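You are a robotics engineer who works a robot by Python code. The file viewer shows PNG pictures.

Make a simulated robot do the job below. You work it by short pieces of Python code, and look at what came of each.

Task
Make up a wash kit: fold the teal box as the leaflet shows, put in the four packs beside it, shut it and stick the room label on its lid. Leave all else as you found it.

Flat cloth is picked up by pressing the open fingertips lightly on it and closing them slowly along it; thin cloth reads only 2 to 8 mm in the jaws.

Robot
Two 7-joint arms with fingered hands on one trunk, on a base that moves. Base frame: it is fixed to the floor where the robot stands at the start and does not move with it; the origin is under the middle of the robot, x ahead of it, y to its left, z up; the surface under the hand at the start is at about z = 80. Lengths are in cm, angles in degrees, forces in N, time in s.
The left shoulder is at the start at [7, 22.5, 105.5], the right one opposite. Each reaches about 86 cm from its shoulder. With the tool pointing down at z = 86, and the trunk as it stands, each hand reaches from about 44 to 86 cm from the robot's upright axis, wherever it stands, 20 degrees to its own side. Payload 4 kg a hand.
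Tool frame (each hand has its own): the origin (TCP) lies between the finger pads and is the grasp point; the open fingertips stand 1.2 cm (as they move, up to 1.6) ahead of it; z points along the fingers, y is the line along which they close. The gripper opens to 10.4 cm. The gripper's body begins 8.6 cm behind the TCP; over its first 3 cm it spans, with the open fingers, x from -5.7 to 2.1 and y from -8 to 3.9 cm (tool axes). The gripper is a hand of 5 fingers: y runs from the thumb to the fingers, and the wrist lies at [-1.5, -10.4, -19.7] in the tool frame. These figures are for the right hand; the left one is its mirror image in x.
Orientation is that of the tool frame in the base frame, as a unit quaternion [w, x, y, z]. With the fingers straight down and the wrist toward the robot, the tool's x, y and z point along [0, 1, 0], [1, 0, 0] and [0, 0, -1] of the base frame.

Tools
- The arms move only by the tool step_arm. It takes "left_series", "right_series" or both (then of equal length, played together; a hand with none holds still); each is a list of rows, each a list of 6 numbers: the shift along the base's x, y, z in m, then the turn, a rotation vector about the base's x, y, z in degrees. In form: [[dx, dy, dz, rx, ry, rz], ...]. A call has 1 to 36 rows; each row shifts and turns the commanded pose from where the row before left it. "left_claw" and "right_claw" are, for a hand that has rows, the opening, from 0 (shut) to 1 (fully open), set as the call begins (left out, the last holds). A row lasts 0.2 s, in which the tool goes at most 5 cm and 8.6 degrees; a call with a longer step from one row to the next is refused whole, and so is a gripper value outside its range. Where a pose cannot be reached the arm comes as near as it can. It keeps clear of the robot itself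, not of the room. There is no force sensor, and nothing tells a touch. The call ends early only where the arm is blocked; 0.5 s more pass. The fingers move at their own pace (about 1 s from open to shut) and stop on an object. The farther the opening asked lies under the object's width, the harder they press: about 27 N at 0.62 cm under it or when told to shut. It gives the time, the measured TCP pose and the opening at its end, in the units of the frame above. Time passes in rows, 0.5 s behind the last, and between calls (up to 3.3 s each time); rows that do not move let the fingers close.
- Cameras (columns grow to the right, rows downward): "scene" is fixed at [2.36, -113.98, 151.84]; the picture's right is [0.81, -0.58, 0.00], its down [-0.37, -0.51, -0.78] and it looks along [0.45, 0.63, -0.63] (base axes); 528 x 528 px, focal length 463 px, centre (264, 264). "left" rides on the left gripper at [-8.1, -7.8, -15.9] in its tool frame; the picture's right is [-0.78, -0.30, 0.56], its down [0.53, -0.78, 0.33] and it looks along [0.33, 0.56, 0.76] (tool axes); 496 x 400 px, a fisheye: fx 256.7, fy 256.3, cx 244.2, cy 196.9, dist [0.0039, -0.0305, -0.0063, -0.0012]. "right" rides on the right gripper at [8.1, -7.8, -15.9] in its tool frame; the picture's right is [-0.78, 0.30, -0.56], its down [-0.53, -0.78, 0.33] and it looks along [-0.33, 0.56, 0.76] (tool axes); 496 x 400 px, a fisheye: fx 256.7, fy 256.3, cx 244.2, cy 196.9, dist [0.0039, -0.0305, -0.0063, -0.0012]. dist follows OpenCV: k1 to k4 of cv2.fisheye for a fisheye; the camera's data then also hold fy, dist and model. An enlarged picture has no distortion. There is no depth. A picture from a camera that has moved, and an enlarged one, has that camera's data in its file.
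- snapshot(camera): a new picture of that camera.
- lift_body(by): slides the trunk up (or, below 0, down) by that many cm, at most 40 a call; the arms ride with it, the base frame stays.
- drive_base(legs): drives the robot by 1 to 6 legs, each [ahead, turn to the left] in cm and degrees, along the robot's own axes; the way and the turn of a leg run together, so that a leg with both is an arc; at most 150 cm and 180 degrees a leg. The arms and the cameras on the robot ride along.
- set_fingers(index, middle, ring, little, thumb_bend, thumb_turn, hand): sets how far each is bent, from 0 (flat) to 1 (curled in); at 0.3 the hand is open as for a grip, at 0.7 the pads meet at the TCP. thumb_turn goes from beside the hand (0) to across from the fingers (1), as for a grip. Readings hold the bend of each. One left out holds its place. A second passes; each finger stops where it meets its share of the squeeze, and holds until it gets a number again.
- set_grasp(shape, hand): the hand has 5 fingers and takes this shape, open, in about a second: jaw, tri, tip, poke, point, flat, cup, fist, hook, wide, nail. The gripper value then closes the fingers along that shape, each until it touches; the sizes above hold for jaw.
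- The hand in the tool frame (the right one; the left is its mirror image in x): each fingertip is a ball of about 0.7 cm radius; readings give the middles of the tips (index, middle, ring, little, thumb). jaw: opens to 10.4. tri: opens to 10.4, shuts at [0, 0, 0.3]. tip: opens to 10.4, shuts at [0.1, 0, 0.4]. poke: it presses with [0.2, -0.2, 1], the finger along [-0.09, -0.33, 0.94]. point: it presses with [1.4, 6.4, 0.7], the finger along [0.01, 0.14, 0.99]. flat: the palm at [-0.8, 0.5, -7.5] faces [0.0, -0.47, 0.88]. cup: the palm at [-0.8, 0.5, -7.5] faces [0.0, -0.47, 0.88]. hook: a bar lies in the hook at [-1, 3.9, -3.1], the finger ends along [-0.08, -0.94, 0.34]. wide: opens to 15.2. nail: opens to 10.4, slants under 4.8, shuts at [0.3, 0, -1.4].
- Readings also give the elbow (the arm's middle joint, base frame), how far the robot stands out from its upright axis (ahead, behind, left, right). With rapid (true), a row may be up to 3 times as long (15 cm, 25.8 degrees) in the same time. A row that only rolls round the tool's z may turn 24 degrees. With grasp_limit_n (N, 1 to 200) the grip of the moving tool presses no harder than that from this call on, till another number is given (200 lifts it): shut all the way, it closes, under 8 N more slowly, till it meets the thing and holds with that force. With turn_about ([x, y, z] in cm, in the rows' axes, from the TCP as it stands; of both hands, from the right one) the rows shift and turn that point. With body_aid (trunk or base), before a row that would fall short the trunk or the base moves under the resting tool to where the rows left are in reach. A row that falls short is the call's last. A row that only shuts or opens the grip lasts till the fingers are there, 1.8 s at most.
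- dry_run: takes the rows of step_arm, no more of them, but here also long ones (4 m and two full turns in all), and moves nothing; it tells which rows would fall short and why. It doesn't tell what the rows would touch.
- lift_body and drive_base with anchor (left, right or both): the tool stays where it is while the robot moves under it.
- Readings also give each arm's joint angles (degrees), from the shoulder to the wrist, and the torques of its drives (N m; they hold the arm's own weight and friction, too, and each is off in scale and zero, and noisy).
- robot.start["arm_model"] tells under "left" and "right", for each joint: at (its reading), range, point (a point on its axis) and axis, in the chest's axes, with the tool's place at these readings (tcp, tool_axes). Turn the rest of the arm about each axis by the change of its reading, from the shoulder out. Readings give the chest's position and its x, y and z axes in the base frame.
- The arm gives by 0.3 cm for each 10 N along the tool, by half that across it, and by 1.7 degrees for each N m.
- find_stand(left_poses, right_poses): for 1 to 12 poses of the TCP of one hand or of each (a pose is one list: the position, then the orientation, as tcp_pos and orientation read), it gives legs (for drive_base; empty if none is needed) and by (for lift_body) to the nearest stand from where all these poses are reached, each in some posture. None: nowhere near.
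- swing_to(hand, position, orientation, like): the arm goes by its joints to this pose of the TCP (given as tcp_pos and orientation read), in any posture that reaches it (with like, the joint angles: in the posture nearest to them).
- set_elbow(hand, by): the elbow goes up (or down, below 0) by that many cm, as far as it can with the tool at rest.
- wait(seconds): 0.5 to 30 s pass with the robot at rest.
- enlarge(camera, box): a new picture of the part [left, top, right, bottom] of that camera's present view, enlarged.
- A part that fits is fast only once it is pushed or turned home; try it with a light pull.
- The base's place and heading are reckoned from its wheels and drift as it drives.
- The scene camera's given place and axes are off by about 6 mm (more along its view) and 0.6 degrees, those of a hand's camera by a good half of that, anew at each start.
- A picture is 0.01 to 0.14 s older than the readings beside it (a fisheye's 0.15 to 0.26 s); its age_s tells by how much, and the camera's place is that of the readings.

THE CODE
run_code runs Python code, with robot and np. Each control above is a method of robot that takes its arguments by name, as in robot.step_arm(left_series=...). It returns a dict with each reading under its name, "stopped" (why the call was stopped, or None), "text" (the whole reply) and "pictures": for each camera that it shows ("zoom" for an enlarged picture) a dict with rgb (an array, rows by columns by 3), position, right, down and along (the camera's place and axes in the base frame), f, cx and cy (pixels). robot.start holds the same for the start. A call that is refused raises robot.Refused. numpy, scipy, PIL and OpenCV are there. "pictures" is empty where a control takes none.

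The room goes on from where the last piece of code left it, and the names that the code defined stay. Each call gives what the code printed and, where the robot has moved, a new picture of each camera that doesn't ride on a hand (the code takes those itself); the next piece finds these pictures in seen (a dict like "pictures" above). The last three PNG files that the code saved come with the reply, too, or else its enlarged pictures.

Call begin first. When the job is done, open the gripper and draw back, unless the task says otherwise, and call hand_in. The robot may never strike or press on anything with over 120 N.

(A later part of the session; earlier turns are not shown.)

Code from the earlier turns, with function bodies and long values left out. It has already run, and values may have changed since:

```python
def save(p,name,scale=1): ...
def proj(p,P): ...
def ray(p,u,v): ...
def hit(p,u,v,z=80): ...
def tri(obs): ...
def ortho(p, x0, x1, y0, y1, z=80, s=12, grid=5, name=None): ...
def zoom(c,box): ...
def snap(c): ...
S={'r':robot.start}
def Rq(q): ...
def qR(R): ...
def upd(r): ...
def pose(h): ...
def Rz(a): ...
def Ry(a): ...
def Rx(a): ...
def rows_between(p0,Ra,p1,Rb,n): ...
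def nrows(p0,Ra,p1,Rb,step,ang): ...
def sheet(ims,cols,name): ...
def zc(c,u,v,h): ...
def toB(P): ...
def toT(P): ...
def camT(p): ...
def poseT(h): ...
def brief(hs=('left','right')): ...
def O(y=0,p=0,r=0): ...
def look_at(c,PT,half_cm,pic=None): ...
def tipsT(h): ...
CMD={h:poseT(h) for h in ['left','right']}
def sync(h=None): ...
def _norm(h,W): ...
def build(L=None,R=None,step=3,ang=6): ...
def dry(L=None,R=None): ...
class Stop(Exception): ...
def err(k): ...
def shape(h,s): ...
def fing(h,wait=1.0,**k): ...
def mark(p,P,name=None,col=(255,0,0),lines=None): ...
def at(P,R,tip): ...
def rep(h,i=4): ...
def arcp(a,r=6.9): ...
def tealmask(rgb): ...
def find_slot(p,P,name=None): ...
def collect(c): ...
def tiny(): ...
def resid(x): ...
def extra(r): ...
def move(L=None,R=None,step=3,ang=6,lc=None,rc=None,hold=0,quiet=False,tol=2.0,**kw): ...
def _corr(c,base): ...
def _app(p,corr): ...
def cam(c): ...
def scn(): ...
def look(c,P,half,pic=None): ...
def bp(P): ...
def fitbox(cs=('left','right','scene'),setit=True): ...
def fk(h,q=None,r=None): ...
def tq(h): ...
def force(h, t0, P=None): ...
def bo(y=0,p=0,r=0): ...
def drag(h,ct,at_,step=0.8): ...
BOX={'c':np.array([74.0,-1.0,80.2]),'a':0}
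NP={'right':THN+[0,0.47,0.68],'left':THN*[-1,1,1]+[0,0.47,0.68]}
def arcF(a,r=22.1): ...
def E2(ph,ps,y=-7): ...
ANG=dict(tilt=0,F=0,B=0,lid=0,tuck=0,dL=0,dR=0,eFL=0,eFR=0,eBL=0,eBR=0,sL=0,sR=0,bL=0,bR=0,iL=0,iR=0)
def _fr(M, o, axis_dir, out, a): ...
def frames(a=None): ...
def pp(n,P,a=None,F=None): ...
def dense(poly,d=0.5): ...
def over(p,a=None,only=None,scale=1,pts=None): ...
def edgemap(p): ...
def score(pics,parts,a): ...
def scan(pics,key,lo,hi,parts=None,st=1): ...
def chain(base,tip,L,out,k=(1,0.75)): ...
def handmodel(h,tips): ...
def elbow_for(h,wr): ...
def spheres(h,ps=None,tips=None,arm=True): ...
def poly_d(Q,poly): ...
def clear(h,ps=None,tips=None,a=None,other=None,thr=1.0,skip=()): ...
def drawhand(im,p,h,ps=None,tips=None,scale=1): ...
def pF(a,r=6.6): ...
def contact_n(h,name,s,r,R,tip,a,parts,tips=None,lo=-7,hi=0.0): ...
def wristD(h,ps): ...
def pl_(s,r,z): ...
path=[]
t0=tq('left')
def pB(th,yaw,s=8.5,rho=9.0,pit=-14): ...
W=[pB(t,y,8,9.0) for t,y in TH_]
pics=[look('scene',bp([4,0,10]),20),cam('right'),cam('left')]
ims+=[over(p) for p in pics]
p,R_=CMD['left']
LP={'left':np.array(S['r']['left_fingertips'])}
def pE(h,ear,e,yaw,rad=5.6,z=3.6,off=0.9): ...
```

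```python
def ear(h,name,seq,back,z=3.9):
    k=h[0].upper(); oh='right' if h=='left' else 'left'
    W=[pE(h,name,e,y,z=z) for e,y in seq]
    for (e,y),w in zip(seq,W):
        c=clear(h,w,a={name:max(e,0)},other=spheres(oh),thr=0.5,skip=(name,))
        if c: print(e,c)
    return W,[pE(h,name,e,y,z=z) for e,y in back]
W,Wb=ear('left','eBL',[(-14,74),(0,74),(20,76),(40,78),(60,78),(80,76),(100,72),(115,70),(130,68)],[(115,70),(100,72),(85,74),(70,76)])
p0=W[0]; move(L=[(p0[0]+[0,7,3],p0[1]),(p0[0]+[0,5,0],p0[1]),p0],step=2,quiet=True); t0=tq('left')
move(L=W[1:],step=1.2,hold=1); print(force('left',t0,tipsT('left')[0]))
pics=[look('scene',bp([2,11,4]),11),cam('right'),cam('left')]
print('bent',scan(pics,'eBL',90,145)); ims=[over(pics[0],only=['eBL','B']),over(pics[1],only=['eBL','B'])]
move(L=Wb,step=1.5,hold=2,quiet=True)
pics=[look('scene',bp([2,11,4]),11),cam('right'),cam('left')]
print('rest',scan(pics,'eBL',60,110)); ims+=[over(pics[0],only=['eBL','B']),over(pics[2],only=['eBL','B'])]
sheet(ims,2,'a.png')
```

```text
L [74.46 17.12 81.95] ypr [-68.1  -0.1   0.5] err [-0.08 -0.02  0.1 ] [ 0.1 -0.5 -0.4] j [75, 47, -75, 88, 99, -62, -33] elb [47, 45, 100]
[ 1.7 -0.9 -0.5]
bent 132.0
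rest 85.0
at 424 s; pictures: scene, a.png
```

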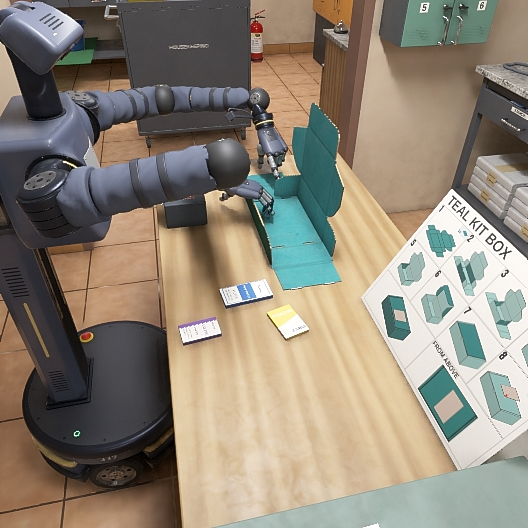

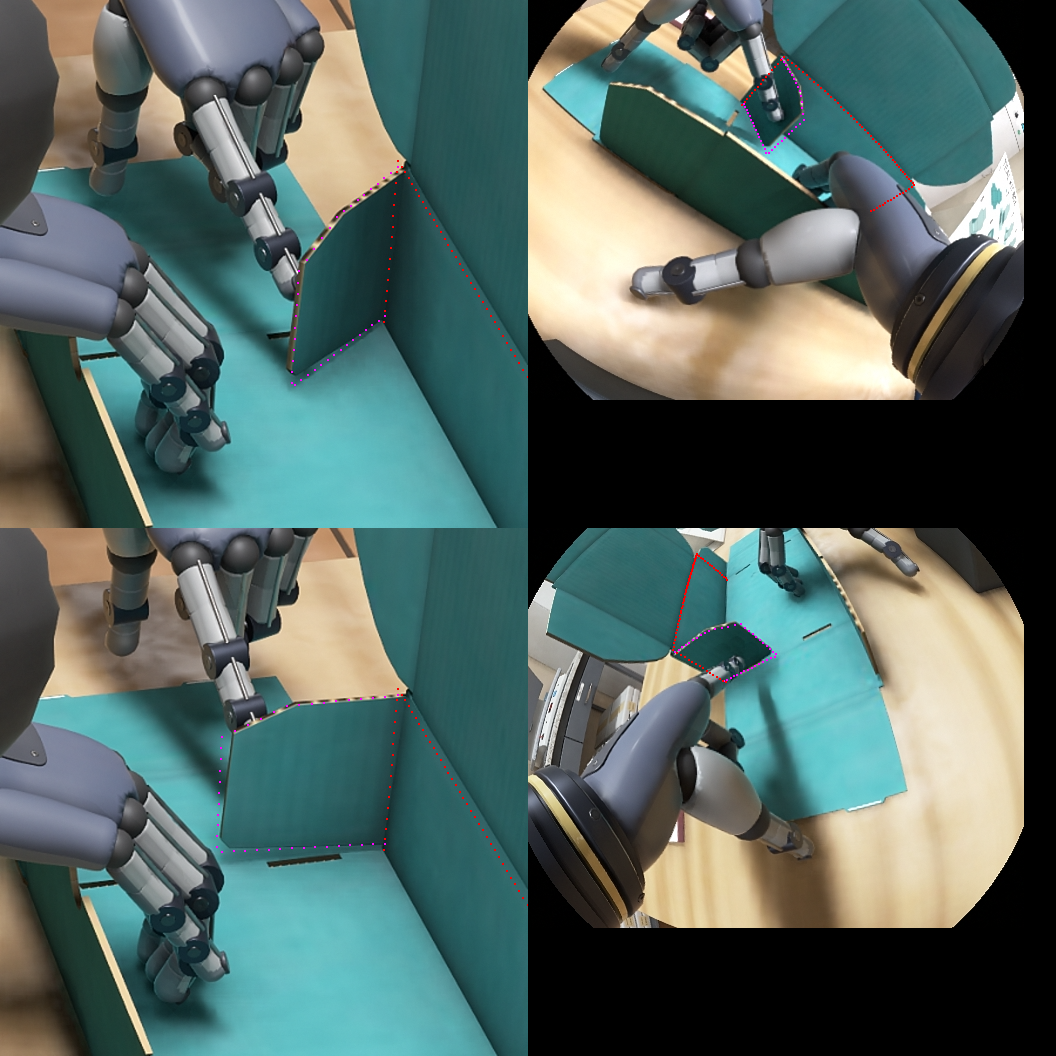

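```python
W,Wb=ear('left','eFL',[(-14,85),(0,85),(20,85),(40,86),(60,88),(80,90),(100,92),(115,94),(130,95)],[(115,94),(100,92),(85,90),(70,88)])
p,R_=CMD['left']; p0=W[0]
move(L=[(p+[0,8,1],None),(p0[0]+[0,5,1],p0[1]),p0],step=2,quiet=True); t0=tq('left')
move(L=W[1:],step=1.2,hold=1); print(force('left',t0,tipsT('left')[0]))
pics=[look('scene',bp([-2,11,4]),11),cam('right'),cam('left')]
print('bent',scan(pics,'eFL',90,145)); ims=[over(pics[2],only=['eFL','F']),over(pics[1],only=['eFL','F'])]
move(L=Wb,step=1.5,quiet=True); p,R_=CMD['left']; move(L=(p+[0,5,3],None),hold=2,quiet=True)
pics=[look('scene',bp([-2,11,4]),11),cam('right'),cam('left')]
print('rest',scan(pics,'eFL',60,110),scan(pics,'F',75,100,['F','eFL','eFR'],0.5),scan(pics,'B',75,100,['B','eBL','eBR'],0.5)); ims+=[over(pics[0],only=['eFL','F','eBL','B']),over(pics[2],only=['eFL','F','eBL','B'])]
sheet(ims,2,'a.png')
```

```text
L [73.33 17.39 82.06] ypr [-95.2   0.1   0.3] err [-0.04  0.17  0.09] [ 0.1 -0.3 -0.5] j [75, 42, -72, 78, 110, -78, -64] elb [49, 43, 99]
[-0.6 -0.3  2.3]
bent 129.0
rest 93.0 89.0 87.0
at 437 s; pictures: scene, a.png
```

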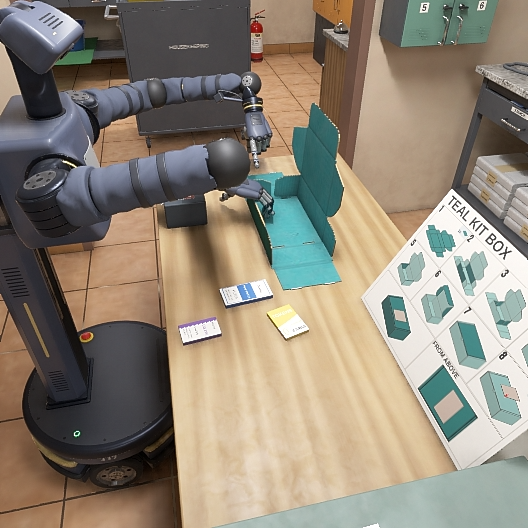

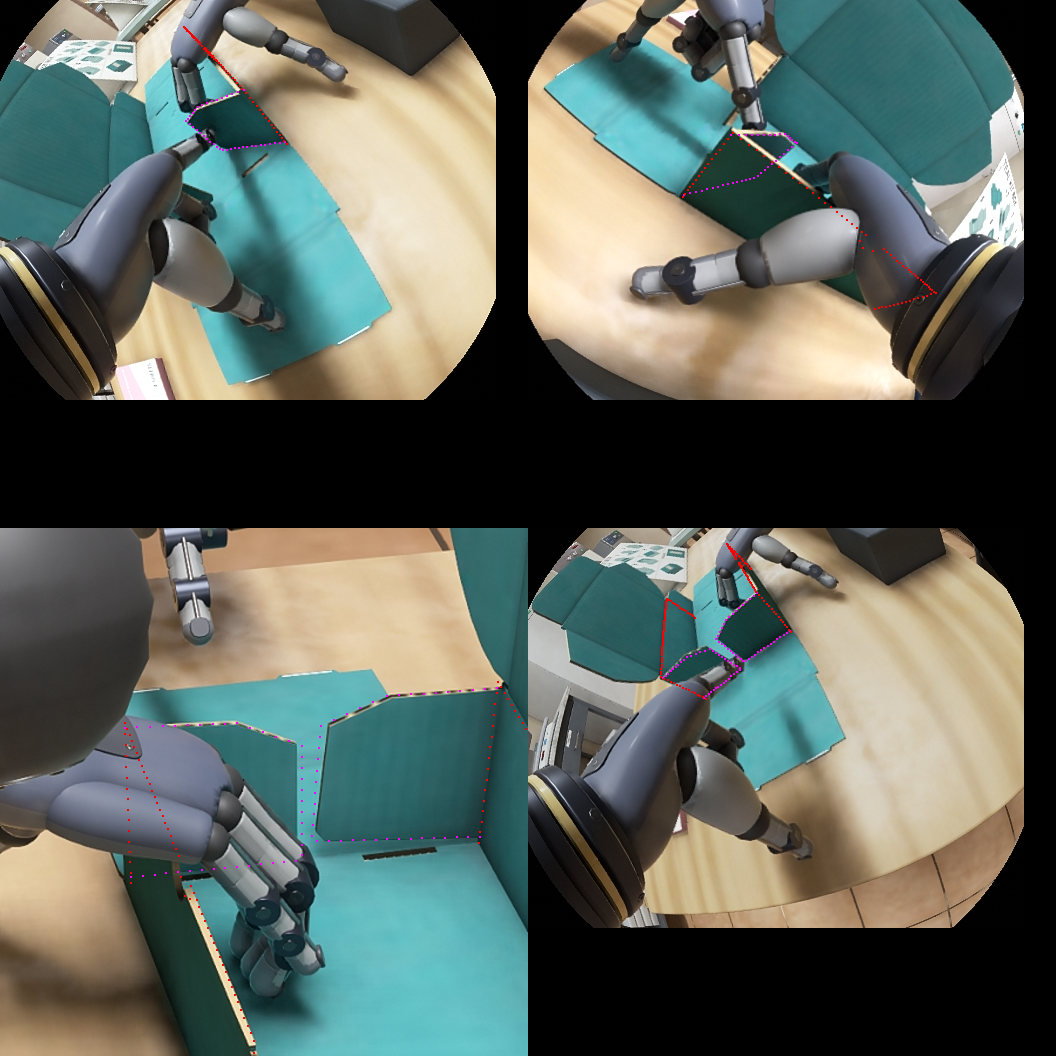

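```python
p,R_=CMD['right']; move(R=[(p+[0,0,10],None)],step=2,quiet=True)
move(R=(bp([-6,-30,12]),bo(70,0)),L=(bp([-8,26,14]),bo(-40,0)),quiet=True)
fing('left',index=0.5,middle=0.5,ring=0.5,little=0.4,thumb_bend=0.1,thumb_turn=0.5,wait=3)
fing('right',index=0,middle=1,ring=1,little=1,thumb_bend=0.3,thumb_turn=1,wait=4)
LP['right']=np.array(S['r']['right_fingertips']); HTL=np.array(S['r']['left_fingertips'])
move(L=at(bp([-2,12,13]),bo(-10,-5),HTL[1]),hold=2,quiet=True)
fitbox()
pics=[look('scene',bp([0,0,5]),17),cam('right'),cam('left')]
print(scan(pics,'F',75,100,['F','eFL','eFR'],0.5),scan(pics,'B',75,100,['B','eBL','eBR'],0.5),scan(pics,'eFL',70,110),scan(pics,'eBL',70,110),scan(pics,'lid',-8,25,['lid','dR','tuck'],0.5))
sheet([over(p) for p in pics],2,'a.png')
for z in [8,4,1]: print(z,clear('left',at(bp([-2,4,z]),bo(0,-3),HTL[1]),thr=1.2,skip=('floor','table')))
```

```text
left [0.5, 0.5, 0.5, 0.61, 0.04, 0.49] [[-0.63, 3.33, 0.4], [1.05, 3.35, 0.42], [2.78, 3.39, 0.0], [5.64, 1.65, -1.43], [-7.07, -7.06, -2.87]]
right [0.0, 1.0, 1.0, 1.0, 0.32, 0.97] [[1.12, 9.69, -2.51], [-0.96, -0.66, -5.69], [-2.46, -1.0, -6.31], [-3.56, -1.02, -6.66], [0.01, -6.02, 0.19]]
box [74.08 -0.94] 0.71 n 5 res 0.17
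89.5 84.5 91.0 90.0 1.0
8 
4 
1 th1/F:1.0
at 455 s; pictures: scene, a.png
```

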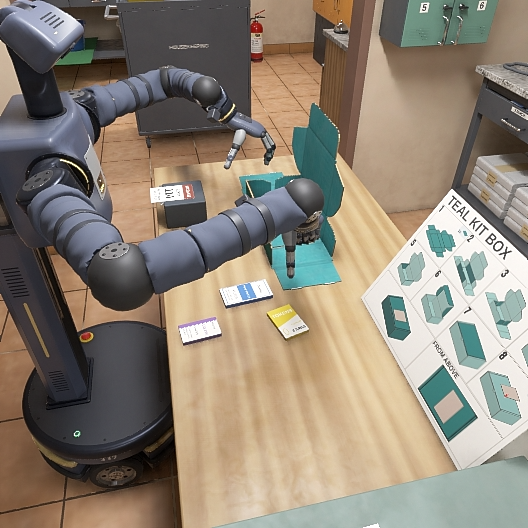

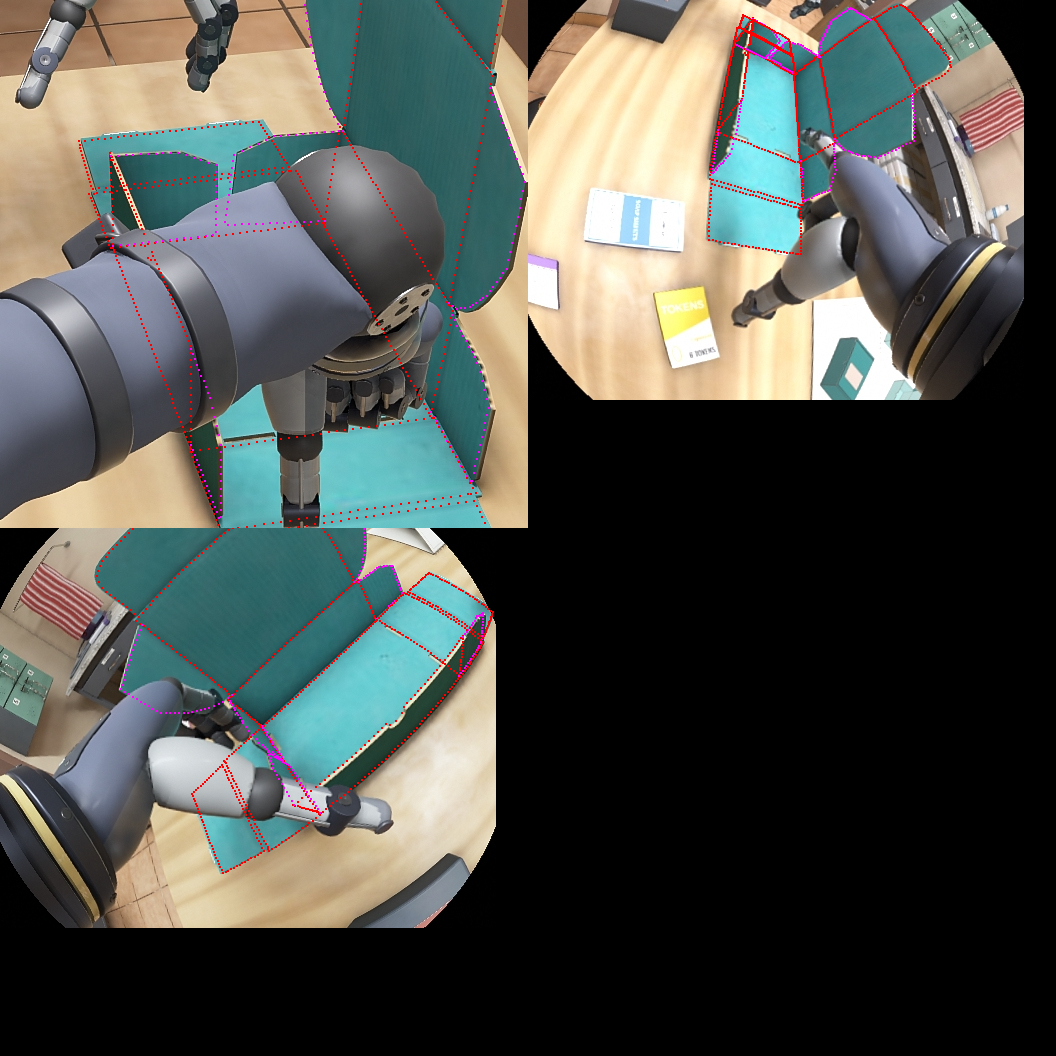

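```python
fing('left',little=0.3,wait=1.5); HTL=np.array(S['r']['left_fingertips'])
Rh=bo(0,-3)
move(L=[at(bp([-2.5,3,11]),Rh,HTL[1]),at(bp([-2.5,3,1.8]),Rh,HTL[1])],step=2,quiet=True); t0l=tq('left')
move(L=at(bp([-2.5,3,0.3]),Rh,HTL[1]),step=0.7,hold=1); print(force('left',t0l,tipsT('left')[1]))
W,Wb=ear('right','eBR',[(-14,72),(0,72),(20,75),(40,78),(60,78),(80,76),(100,72),(115,70),(126,68)],[(115,70),(100,72),(85,74),(70,76)])
p0=W[0]; ap=[(p0[0]+[-2,-7,4],p0[1]),(p0[0]+[0,-4,0],p0[1]),p0]
for w in ap: print(clear('right',w,thr=1.5))
dry(R=ap+W[1:])
tiny()
```

```text
left [0.5, 0.5, 0.5, 0.34, 0.03, 0.49] [[-0.63, 3.33, 0.4], [1.05, 3.35, 0.42], [2.78, 3.39, 0.0], [4.6, 5.28, -1.76], [-7.07, -7.06, -2.87]]
L [68.29  1.05 81.22] ypr [ 0.4 -4.2  0.1] err [0.1  0.11 0.68] [ 0.1 -1.2 -0.3] j [79, 23, -89, 112, 38, -91, 89] elb [54, 33, 100]
[ -1.4  -1.6 -12. ]
-14 th3/table:0.3
0 th3/table:0.4

th3/table:0.3 lit3/leaf1:0.9 lit2/leaf1:1.3 palm/leaf2:1.4
th3/table:0.3 ix2/eBR:0.5 ix1/eBR:0.9 ix3/eBR:0.9
every row is in reach
at 462 s; pictures: scene, t.png
```

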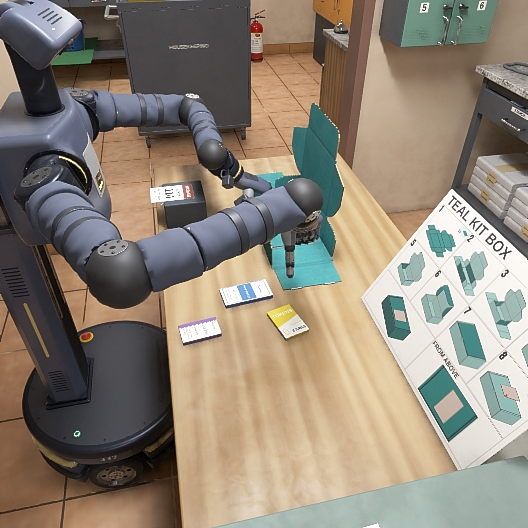

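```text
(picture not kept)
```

```python
W,Wb=ear('right','eBR',[(-14,70),(0,72),(20,75),(40,78),(60,78),(80,76),(100,72),(115,70),(126,68)],[(115,70),(100,72),(85,74),(70,76)],z=4.2)
p0=W[0]; ap=[(p0[0]+[-4,-5,4],p0[1]),(p0[0]+[-0.3,-3,0.5],p0[1]),p0]
for w in ap: print(clear('right',w,thr=1.5))
move(R=ap,step=2,quiet=True); t0=tq('right')
move(R=W[1:],step=1.2,hold=1); print(force('right',t0,tipsT('right')[0]))
pics=[cam('right'),look('left',bp([2,-11,4]),12)]
print('bent',scan(pics,'eBR',90,145))
move(R=Wb,step=1.5,quiet=True)
W,Wb=ear('right','eFR',[(-14,85),(0,85),(20,85),(40,86),(60,88),(80,90),(100,92),(115,94),(125,95)],[(115,94),(100,92),(85,90),(70,88)],z=4.4)
p,R_=CMD['right']; p0=W[0]
move(R=[(p+[0,-8,1.5],None)],step=2,quiet=True,hold=1)
pics=[cam('right'),look('left',bp([2,-11,4]),12)]
print('rest',scan(pics,'eBR',60,110))
for w in [(p0[0]+[0,-4,1],p0[1]),p0]: print(clear('right',w,thr=1.2))
sheet([over(p,only=['eBR','B']) for p in pics],2,'a.png')
```

```text
th3/table:1.1 ix3/eBR:1.2
ix2/eBR:0.5 th3/table:0.6 ix1/eBR:0.9 ix3/eBR:0.9
R [ 74.68 -19.32  82.22] ypr [69.  -0.6 -0.5] err [ 0.05  0.05 -0.07] [ 0.4 -0.7  0.3] j [100, 48, -111, 86, 124, -47, -46] elb [47, -46, 109]
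[ 2.2  1.4 -1.8]
bent 126.0
-14 th3/yellow:-0.4
0 th3/yellow:-0.8
20 th3/yellow:-0.7
40 th3/yellow:0.1
rest 86.0
th3/yellow:0.2
th3/yellow:-0.4 th3/blue:0.7 th3/table:1.0
at 474 s; pictures: scene, a.png
```

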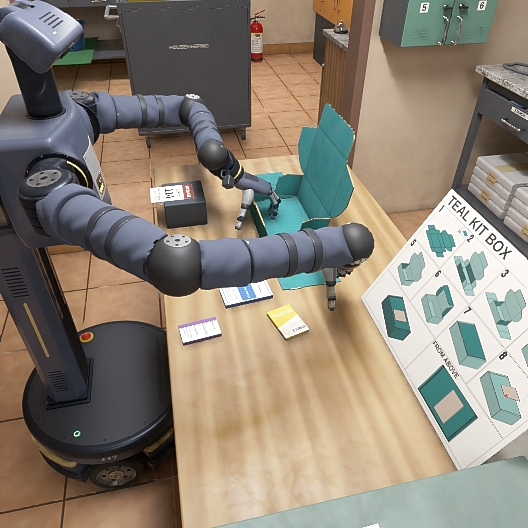

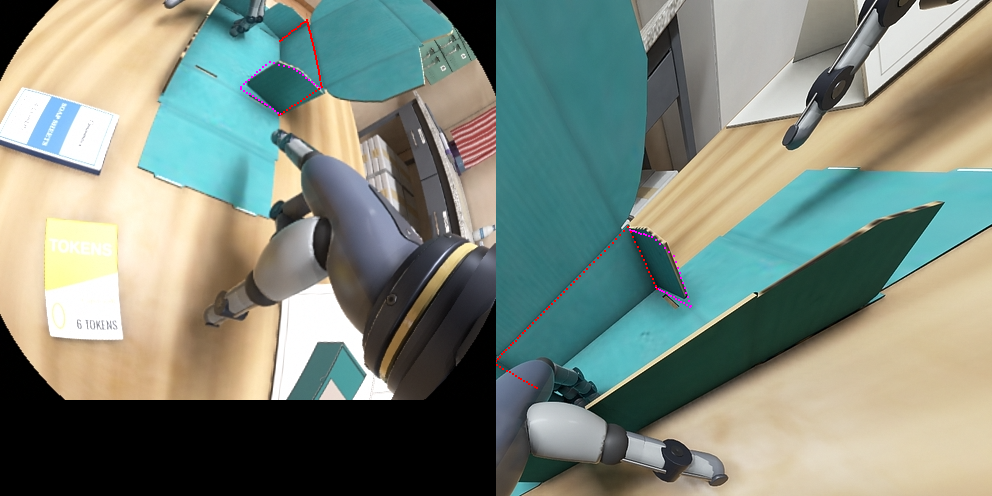

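```python
def fit2(pics,k1,r1,k2,r2,parts):
    best=max((score(pics,parts,{k1:a,k2:b}),a,b) for a in r1 for b in r2); ANG[k1],ANG[k2]=float(best[1]),float(best[2]); return best[1:]
pics=[look('scene',bp([8,0,14]),20),cam('right'),cam('left')]
print(fit2(pics,'B',np.arange(70,92,1.),'lid',np.arange(-6,8,1.),['B','eBL','eBR','lid','dR','tuck']))
a0=pics[0]; upd(robot.wait(seconds=10)); a1=look('scene',bp([8,0,14]),20)
print(fit2([a1,cam('right')],'B',np.arange(70,92,1.),'lid',np.arange(-6,8,1.),['B','eBL','eBR','lid','dR','tuck']))
sheet([over(a0),over(a1,only=[])],2,'a.png')
```

```text
(np.float64(77.0), np.float64(1.0))
(np.float64(78.0), np.float64(-1.0))
at 484 s; pictures: scene, a.png
```

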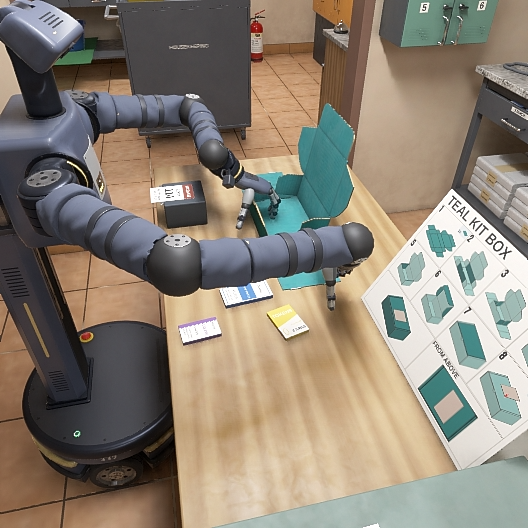

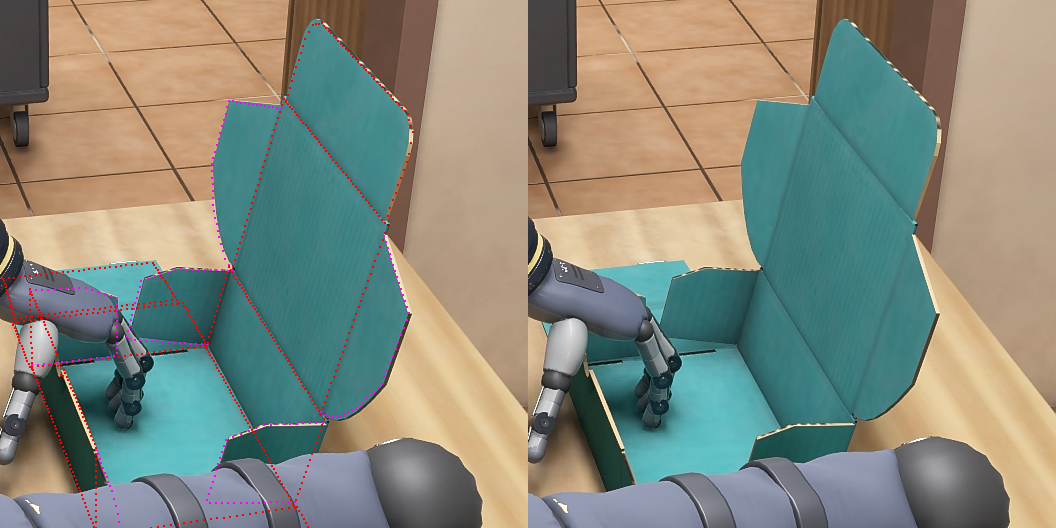

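```python
def pE(h,ear,e,yaw,rad=5.6,z=3.6,off=0.9):
    sg=-1 if h=='left' else 1
    return at(pp(ear,[z,rad,-off],{ear:e}),bo(sg*yaw,8),LP[h][0])
W,Wb=ear('right','eFR',[(-14,85),(0,85),(20,85),(40,86),(60,88),(80,90),(100,92),(115,94),(125,95)],[(115,94),(100,92),(85,90),(70,88)],z=3.6)
p0=W[0]; ap=[(p0[0]+[0,-4,2],p0[1]),(p0[0]+[0,-3,0.3],p0[1]),p0]
for w in ap: print(clear('right',w,thr=1.0))
p,R_=CMD['right']
move(R=[(p+[0,0,1.5],None)]+ap,step=2,quiet=True); t0=tq('right')
move(R=W[1:],step=1.2,hold=1); print(force('right',t0,tipsT('right')[0]))
move(R=Wb,step=1.5,quiet=True); p,R_=CMD['right']
move(R=[(p+[0,-8,4],None)],step=2,quiet=True,hold=2)
pics=[cam('right'),look('left',bp([0,-11,4]),12),look('scene',bp([0,0,6]),20)]
print('rest',scan(pics,'eFR',60,110),scan(pics,'F',70,100,['F','eFL','eFR'],0.5),scan(pics,'eBR',60,110))
sheet([over(p) for p in pics],2,'a.png')
```

```text
th3/yellow:0.9
th3/yellow:0.7
R [ 73.86 -19.92  82.57] ypr [95.8  8.1 -0. ] err [ 0.04 -0.05 -0.07] [-0.1 -0.   0.1] j [99, 41, -107, 76, 126, -68, -70] elb [50, -43, 108]
[-0.5 -2.1  3.5]
rest 89.0 83.0 89.0
at 496 s; pictures: scene, a.png
```

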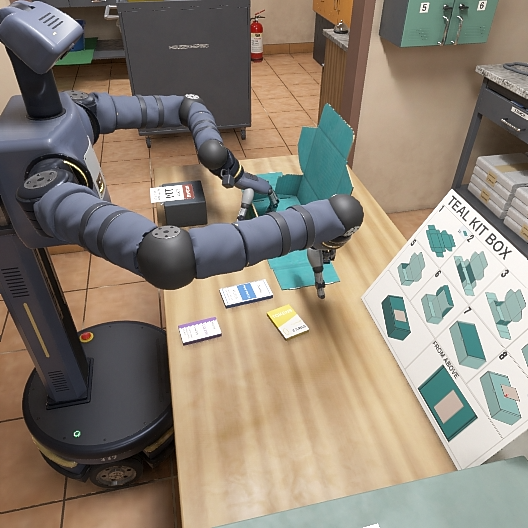

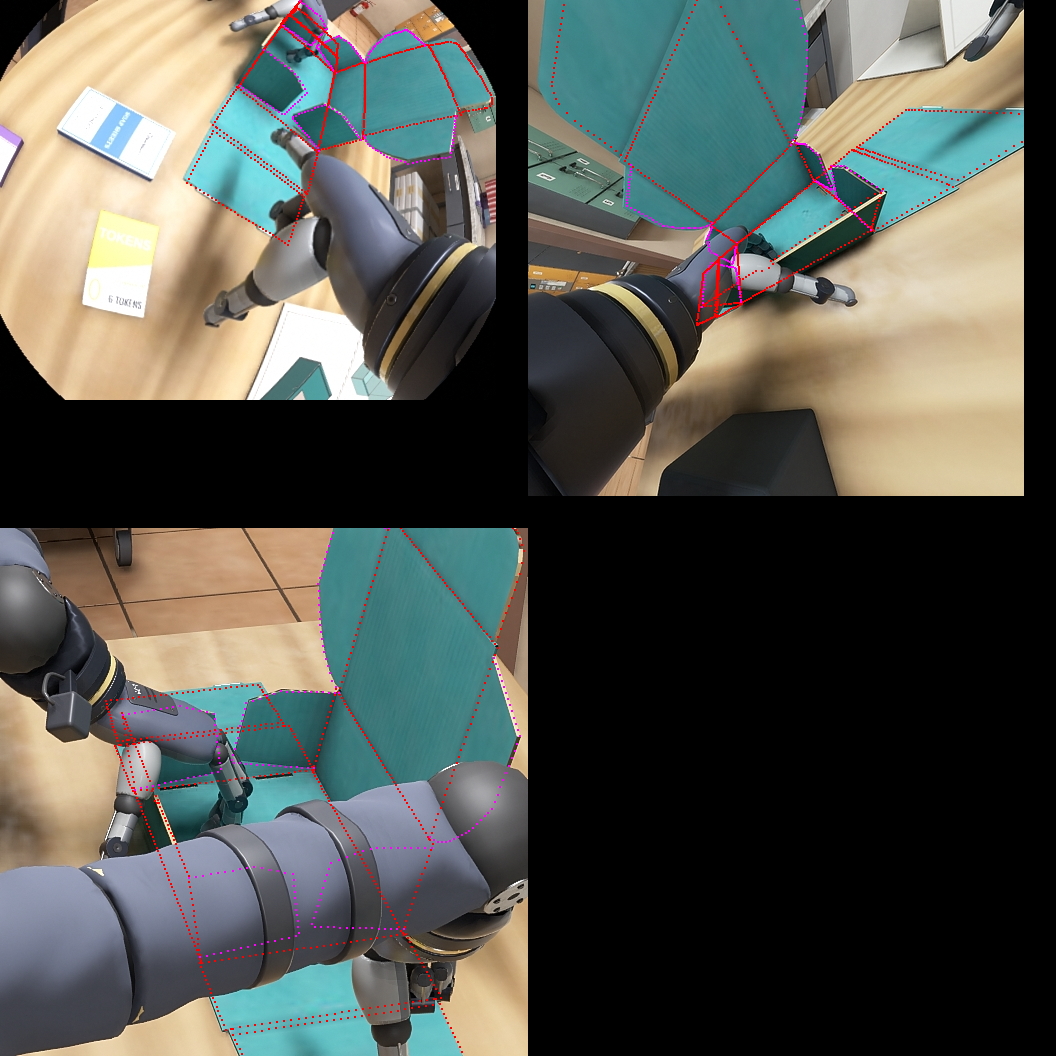

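```python
shape('right','nail')
def side_path(h):
    n=h[0].upper(); sg=1 if h=='right' else -1; W=[]; AA=[]
    for th,ps,r,off,pit in [(0,4,6.8,0,-6),(0,12,6.8,0,-9),(0,22,6.85,0,-12),(0,33,6.9,0,-12),(3,45,7.0,0,-12),(15,50,7.1,0,-12),(30,48,7.1,-.1,-12),(45,42,6.7,-.25,-12),(60,35,6.2,-.3,-12),(75,30,5.8,-.3,-12),(88,28,5.6,-.2,-12)]:
        a={'s'+n:th,'b'+n:ps/2,'i'+n:ps/2}; AA.append(a); W.append(at(pp('i'+n,[0,r,off],a),bo(90*sg,pit),NP[h]))
    return W,AA
Rr=bo(90,-5)
move(R=at(bp([0,-28.8,4]),Rr,NP['right']),rc=0.46,hold=3)
fitbox(('right','left'))
W,AA=side_path('right')
for w,a in zip(W,AA): print(list(a.values())[:2],clear('right',w,a=a,other=spheres('left'),thr=0.6))
dry(R=W)
pr=cam('right'); ortho(pr,63,85,-34,-16,z=80.25,s=30,grid=1,name='a.png'); print(pp('iR',[0,7.2]))
```

```text
right nail [[-0.08, 5.76, 0.19], [-0.88, -0.44, -4.84], [-2.55, -0.7, -5.55], [-3.57, -0.83, -6.22], [0.01, -6.02, 0.19]]
R [ 74.31 -27.08  83.46] ypr [90.7 -5.3 -0.3] err [-0.19 -0.09 -0.04] [ 0.3 -0.3 -0. ] j [91, 50, -98, 68, 135, -74, -82] elb [46, -47, 105]
box [73.89 -0.9 ] 0.56 n 4 res 0.39
[0, 2.0] th3/iR:-0.3 th3/table:0.5
[0, 6.0] th3/iR:-0.3
[0, 11.0] th3/iR:-0.4
[0, 16.5] th3/iR:-0.3
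[3, 22.5] th3/iR:-0.2
[15, 25.0] th3/iR:-0.1
[30, 24.0] th3/iR:-0.0
[45, 21.0] th3/iR:0.0
[60, 17.5] th3/iR:0.1
[75, 15.0] th3/iR:0.2
[88, 14.0] th3/iR:0.2
every row is in reach
[ 74.1581226  -28.19436097  80.13      ]
at 500 s; pictures: scene, a.png
```

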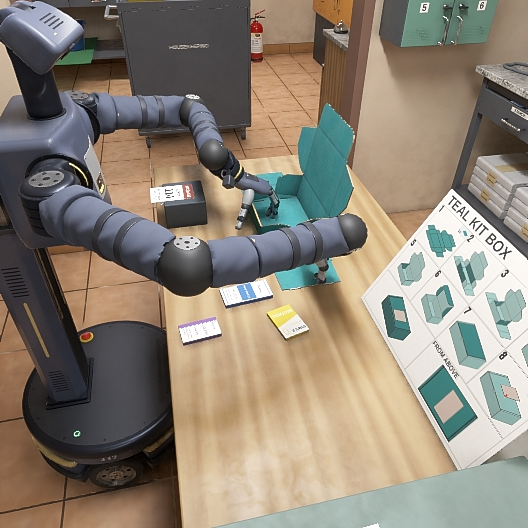

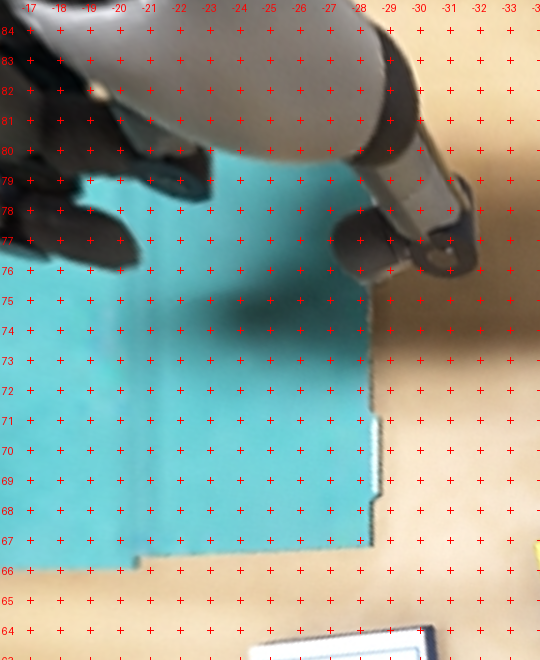

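```python
BOX['c'][1]=-1.08; W,AA=side_path('right')
move(L=at(bp([-2.5,3.15,0.0]),Rh,HTL[1]),quiet=True)
move(R=at(bp([0,-28.4,0.8]),Rr,NP['right']),step=1.5,quiet=True); t0=tq('right')
move(R=at(bp([0,-28.0,-0.1]),Rr,NP['right']),step=0.6,quiet=True); print(force('right',t0))
move(R=at(bp([0,-27.2,-0.1]),Rr,NP['right']),step=0.4,quiet=True); print(force('right',t0))
move(R=at(bp([0,-26.85,-0.1]),Rr,NP['right']),step=0.4,quiet=True); F=force('right',t0); print(F)
if F[1]>4:
    move(R=W[:5],step=1.2,ang=4); print(force('right',t0))
sheet([over(cam('right'),AA[4],only=['sR','iR']),over(look('left',bp([0,-20,3]),11),AA[4],only=['sR','iR'])],2,'a.png')
```

```text
[ 0.6  0.4 -5.1]
[-0.   4.  -4.3]
[-0.3  4.6 -4.5]
R [ 74.12 -23.18  85.84] ypr [ 91.  -12.   -0.2] err [-0.08 -0.17 -0.  ] [-0.  -0.2  0.4] j [91, 50, -96, 71, 141, -72, -81] elb [46, -47, 105]
[-0.1  3.7  0.6]
at 507 s; pictures: scene, a.png
```

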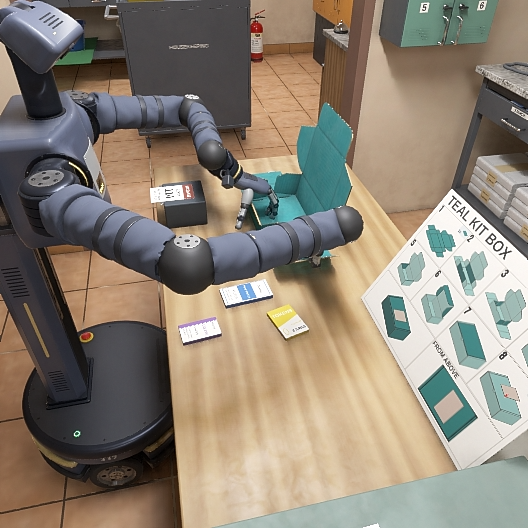

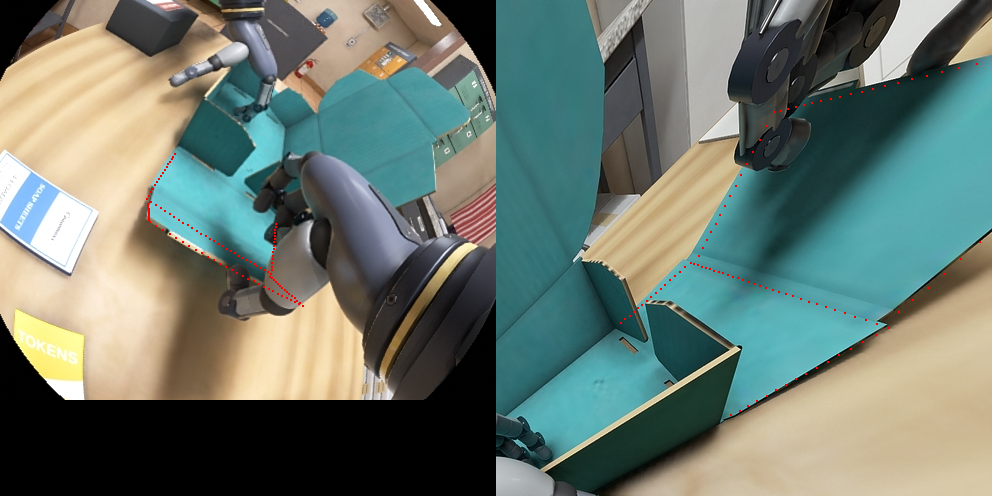

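```python
move(R=W[5:9],step=1.2,ang=4,hold=1); print(force('right',t0))
pics=[cam('right'),look('left',bp([0,-15,7]),12)]
def fitside(pics,n,ths,pss,frac=0.5):
    best=max((score(pics,['s'+n,'i'+n],{'s'+n:t,'b'+n:p*frac,'i'+n:p*(1-frac)}),t,p) for t in ths for p in pss)
    t,p=float(best[1]),float(best[2]); ANG.update({'s'+n:t,'b'+n:p*frac,'i'+n:p*(1-frac)}); return t,p
print(fitside(pics,'R',np.arange(40,80,1.5),np.arange(10,70,2)))
sheet([over(p,only=['sR','iR','eFR','eBR']) for p in pics],2,'a.png')
```

```text
R [ 74.24 -13.87  93.31] ypr [ 91.  -12.1  -0.2] err [ 0.12 -0.01 -0.07] [ 0.1 -0.2  0.4] j [98, 42, -94, 76, 139, -68, -66] elb [49, -43, 109]
[1.5 1.7 0.4]
(61.0, 32.0)
at 511 s; pictures: scene, a.png
```

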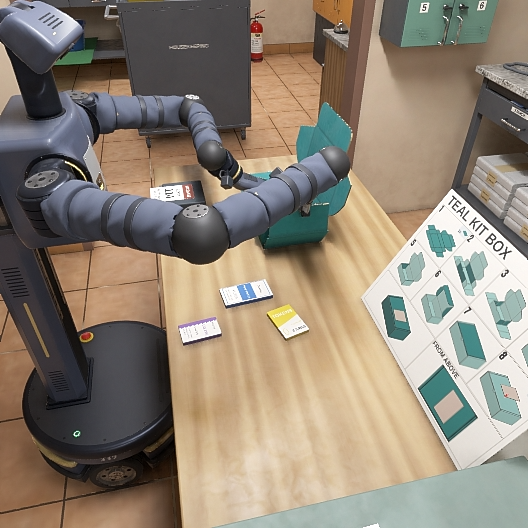

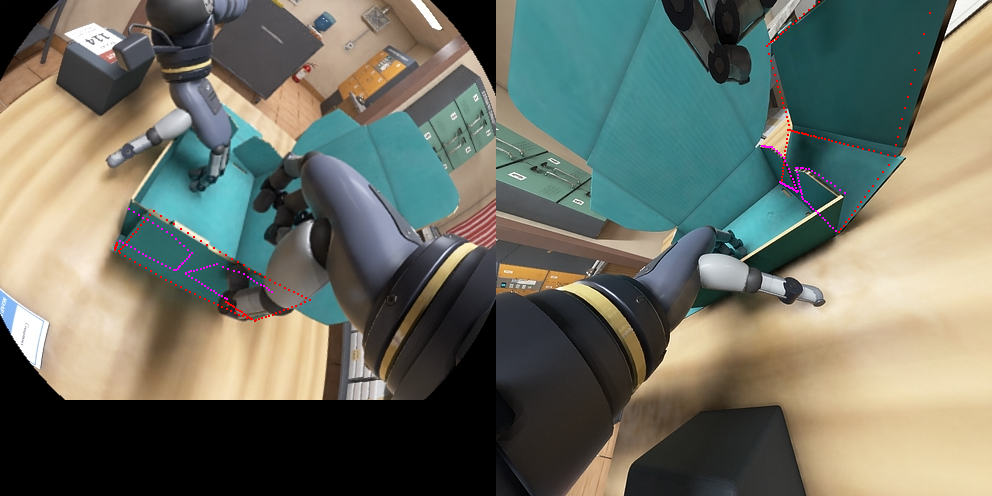

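```python
a={'sR':90,'bR':20,'iR':20}; w=at(pp('iR',[0,5.6,-.2],a),bo(90,-12),NP['right']); print(clear('right',w,a=a,other=spheres('left')))
move(R=W[9:]+[w],step=1.2,ang=4,hold=1); print(force('right',t0))
pics=[cam('right'),look('left',bp([0,-11,8]),11),look('scene',bp([0,-11,6]),12)]
print(fitside(pics,'R',np.arange(75,100,1.),np.arange(20,70,2))); ims=[over(p,only=['sR','iR','eFR','eBR']) for p in pics[1:]]
move(R=[W[10],W[9],W[8]],step=1.5,quiet=True); p,R_=CMD['right']; move(R=(p+[0,-8,1],None),hold=2,quiet=True)
pics=[cam('right'),look('left',bp([0,-11,8]),11),look('scene',bp([0,-11,6]),12)]
print(fitside(pics,'R',np.arange(45,80,1.),np.arange(6,50,2))); ims+=[over(p,only=['sR','iR','eFR','eBR']) for p in pics[:2]]
sheet(ims,2,'a.png')
```

```text
th3/iR:0.2
R [74.01 -6.55 92.46] ypr [ 90.7 -12.1  -0.4] err [-0.03 -0.06 -0.13] [ 0.1 -0.4  0.1] j [98, 35, -96, 78, 138, -60, -60] elb [51, -40, 109]
[1.3 0.6 0.6]
(96.0, 24.0)
(61.0, 10.0)
at 518 s; pictures: scene, a.png
```

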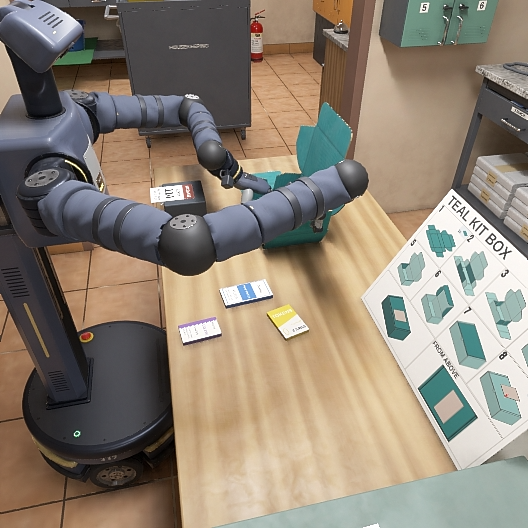

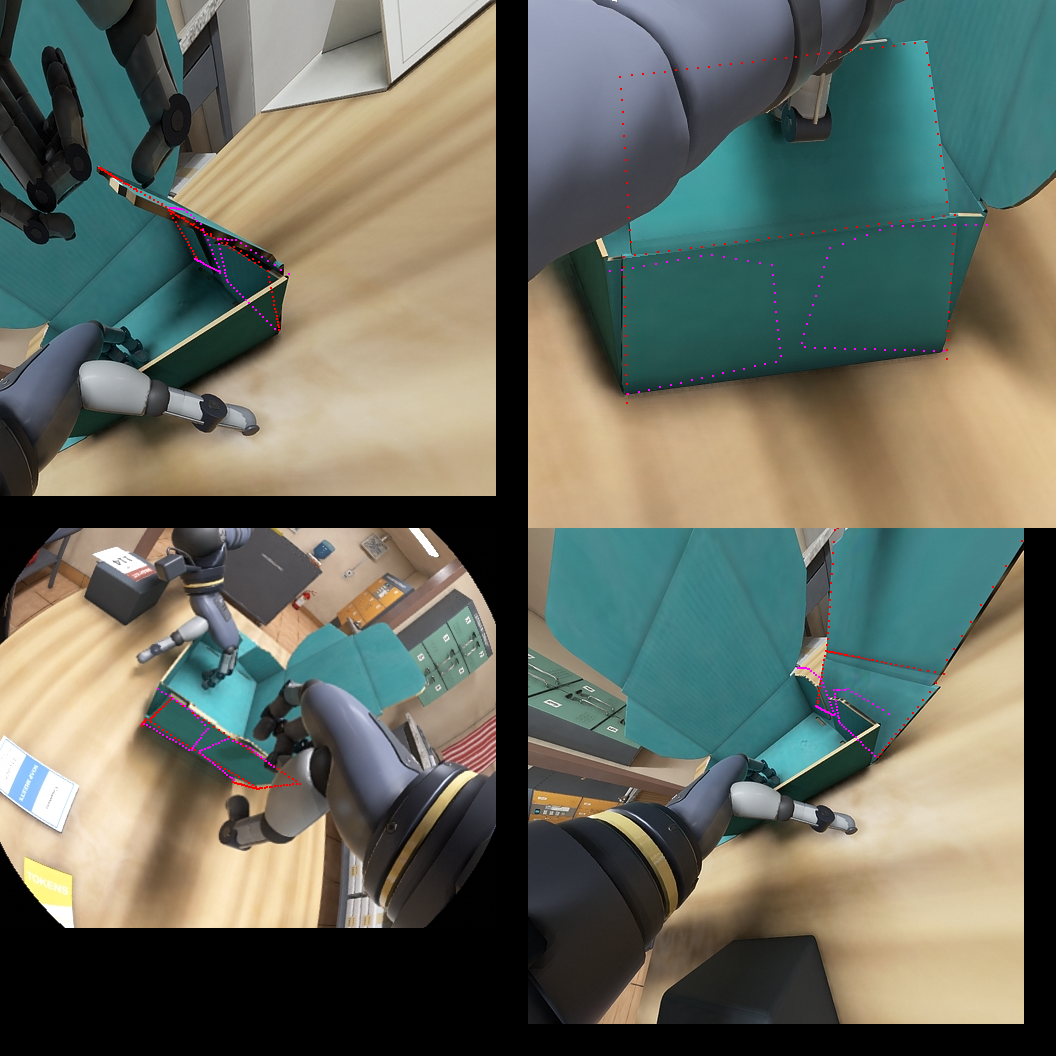

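```python
shape('right','jaw')
move(R=(bp([4,-8,19]),bo(75,0)),hold=2)
pr=cam('right'); pl=cam('left')
pics=[look('right',bp([0,-11,5]),10,pr),look('left',bp([0,-11,6]),5,pl),look('right',bp([0,8,4]),10,pr)]
print(scan(pics,'eFR',70,125),scan(pics,'eBR',70,125))
sheet([over(p,only=['sR','iR','eFR','eBR','F','B','eFL','eBL']) for p in pics]+[pr],2,'a.png')
```

```text
right jaw [[0.62, 5.94, 0.34], [-1.16, 6.22, 0.47], [-2.78, 5.76, 0.09], [-4.29, 5.73, -1.89], [0.03, -6.03, 0.22]]
R [78.17 -9.08 98.94] ypr [75.5 -0.  -0.1] err [ 0.21 -0.03 -0.06] [ 0.  -0.1 -0. ] j [110, 29, -102, 68, 131, -66, -42] elb [52, -37, 115]
96.0 93.0
at 523 s; pictures: scene, a.png
```

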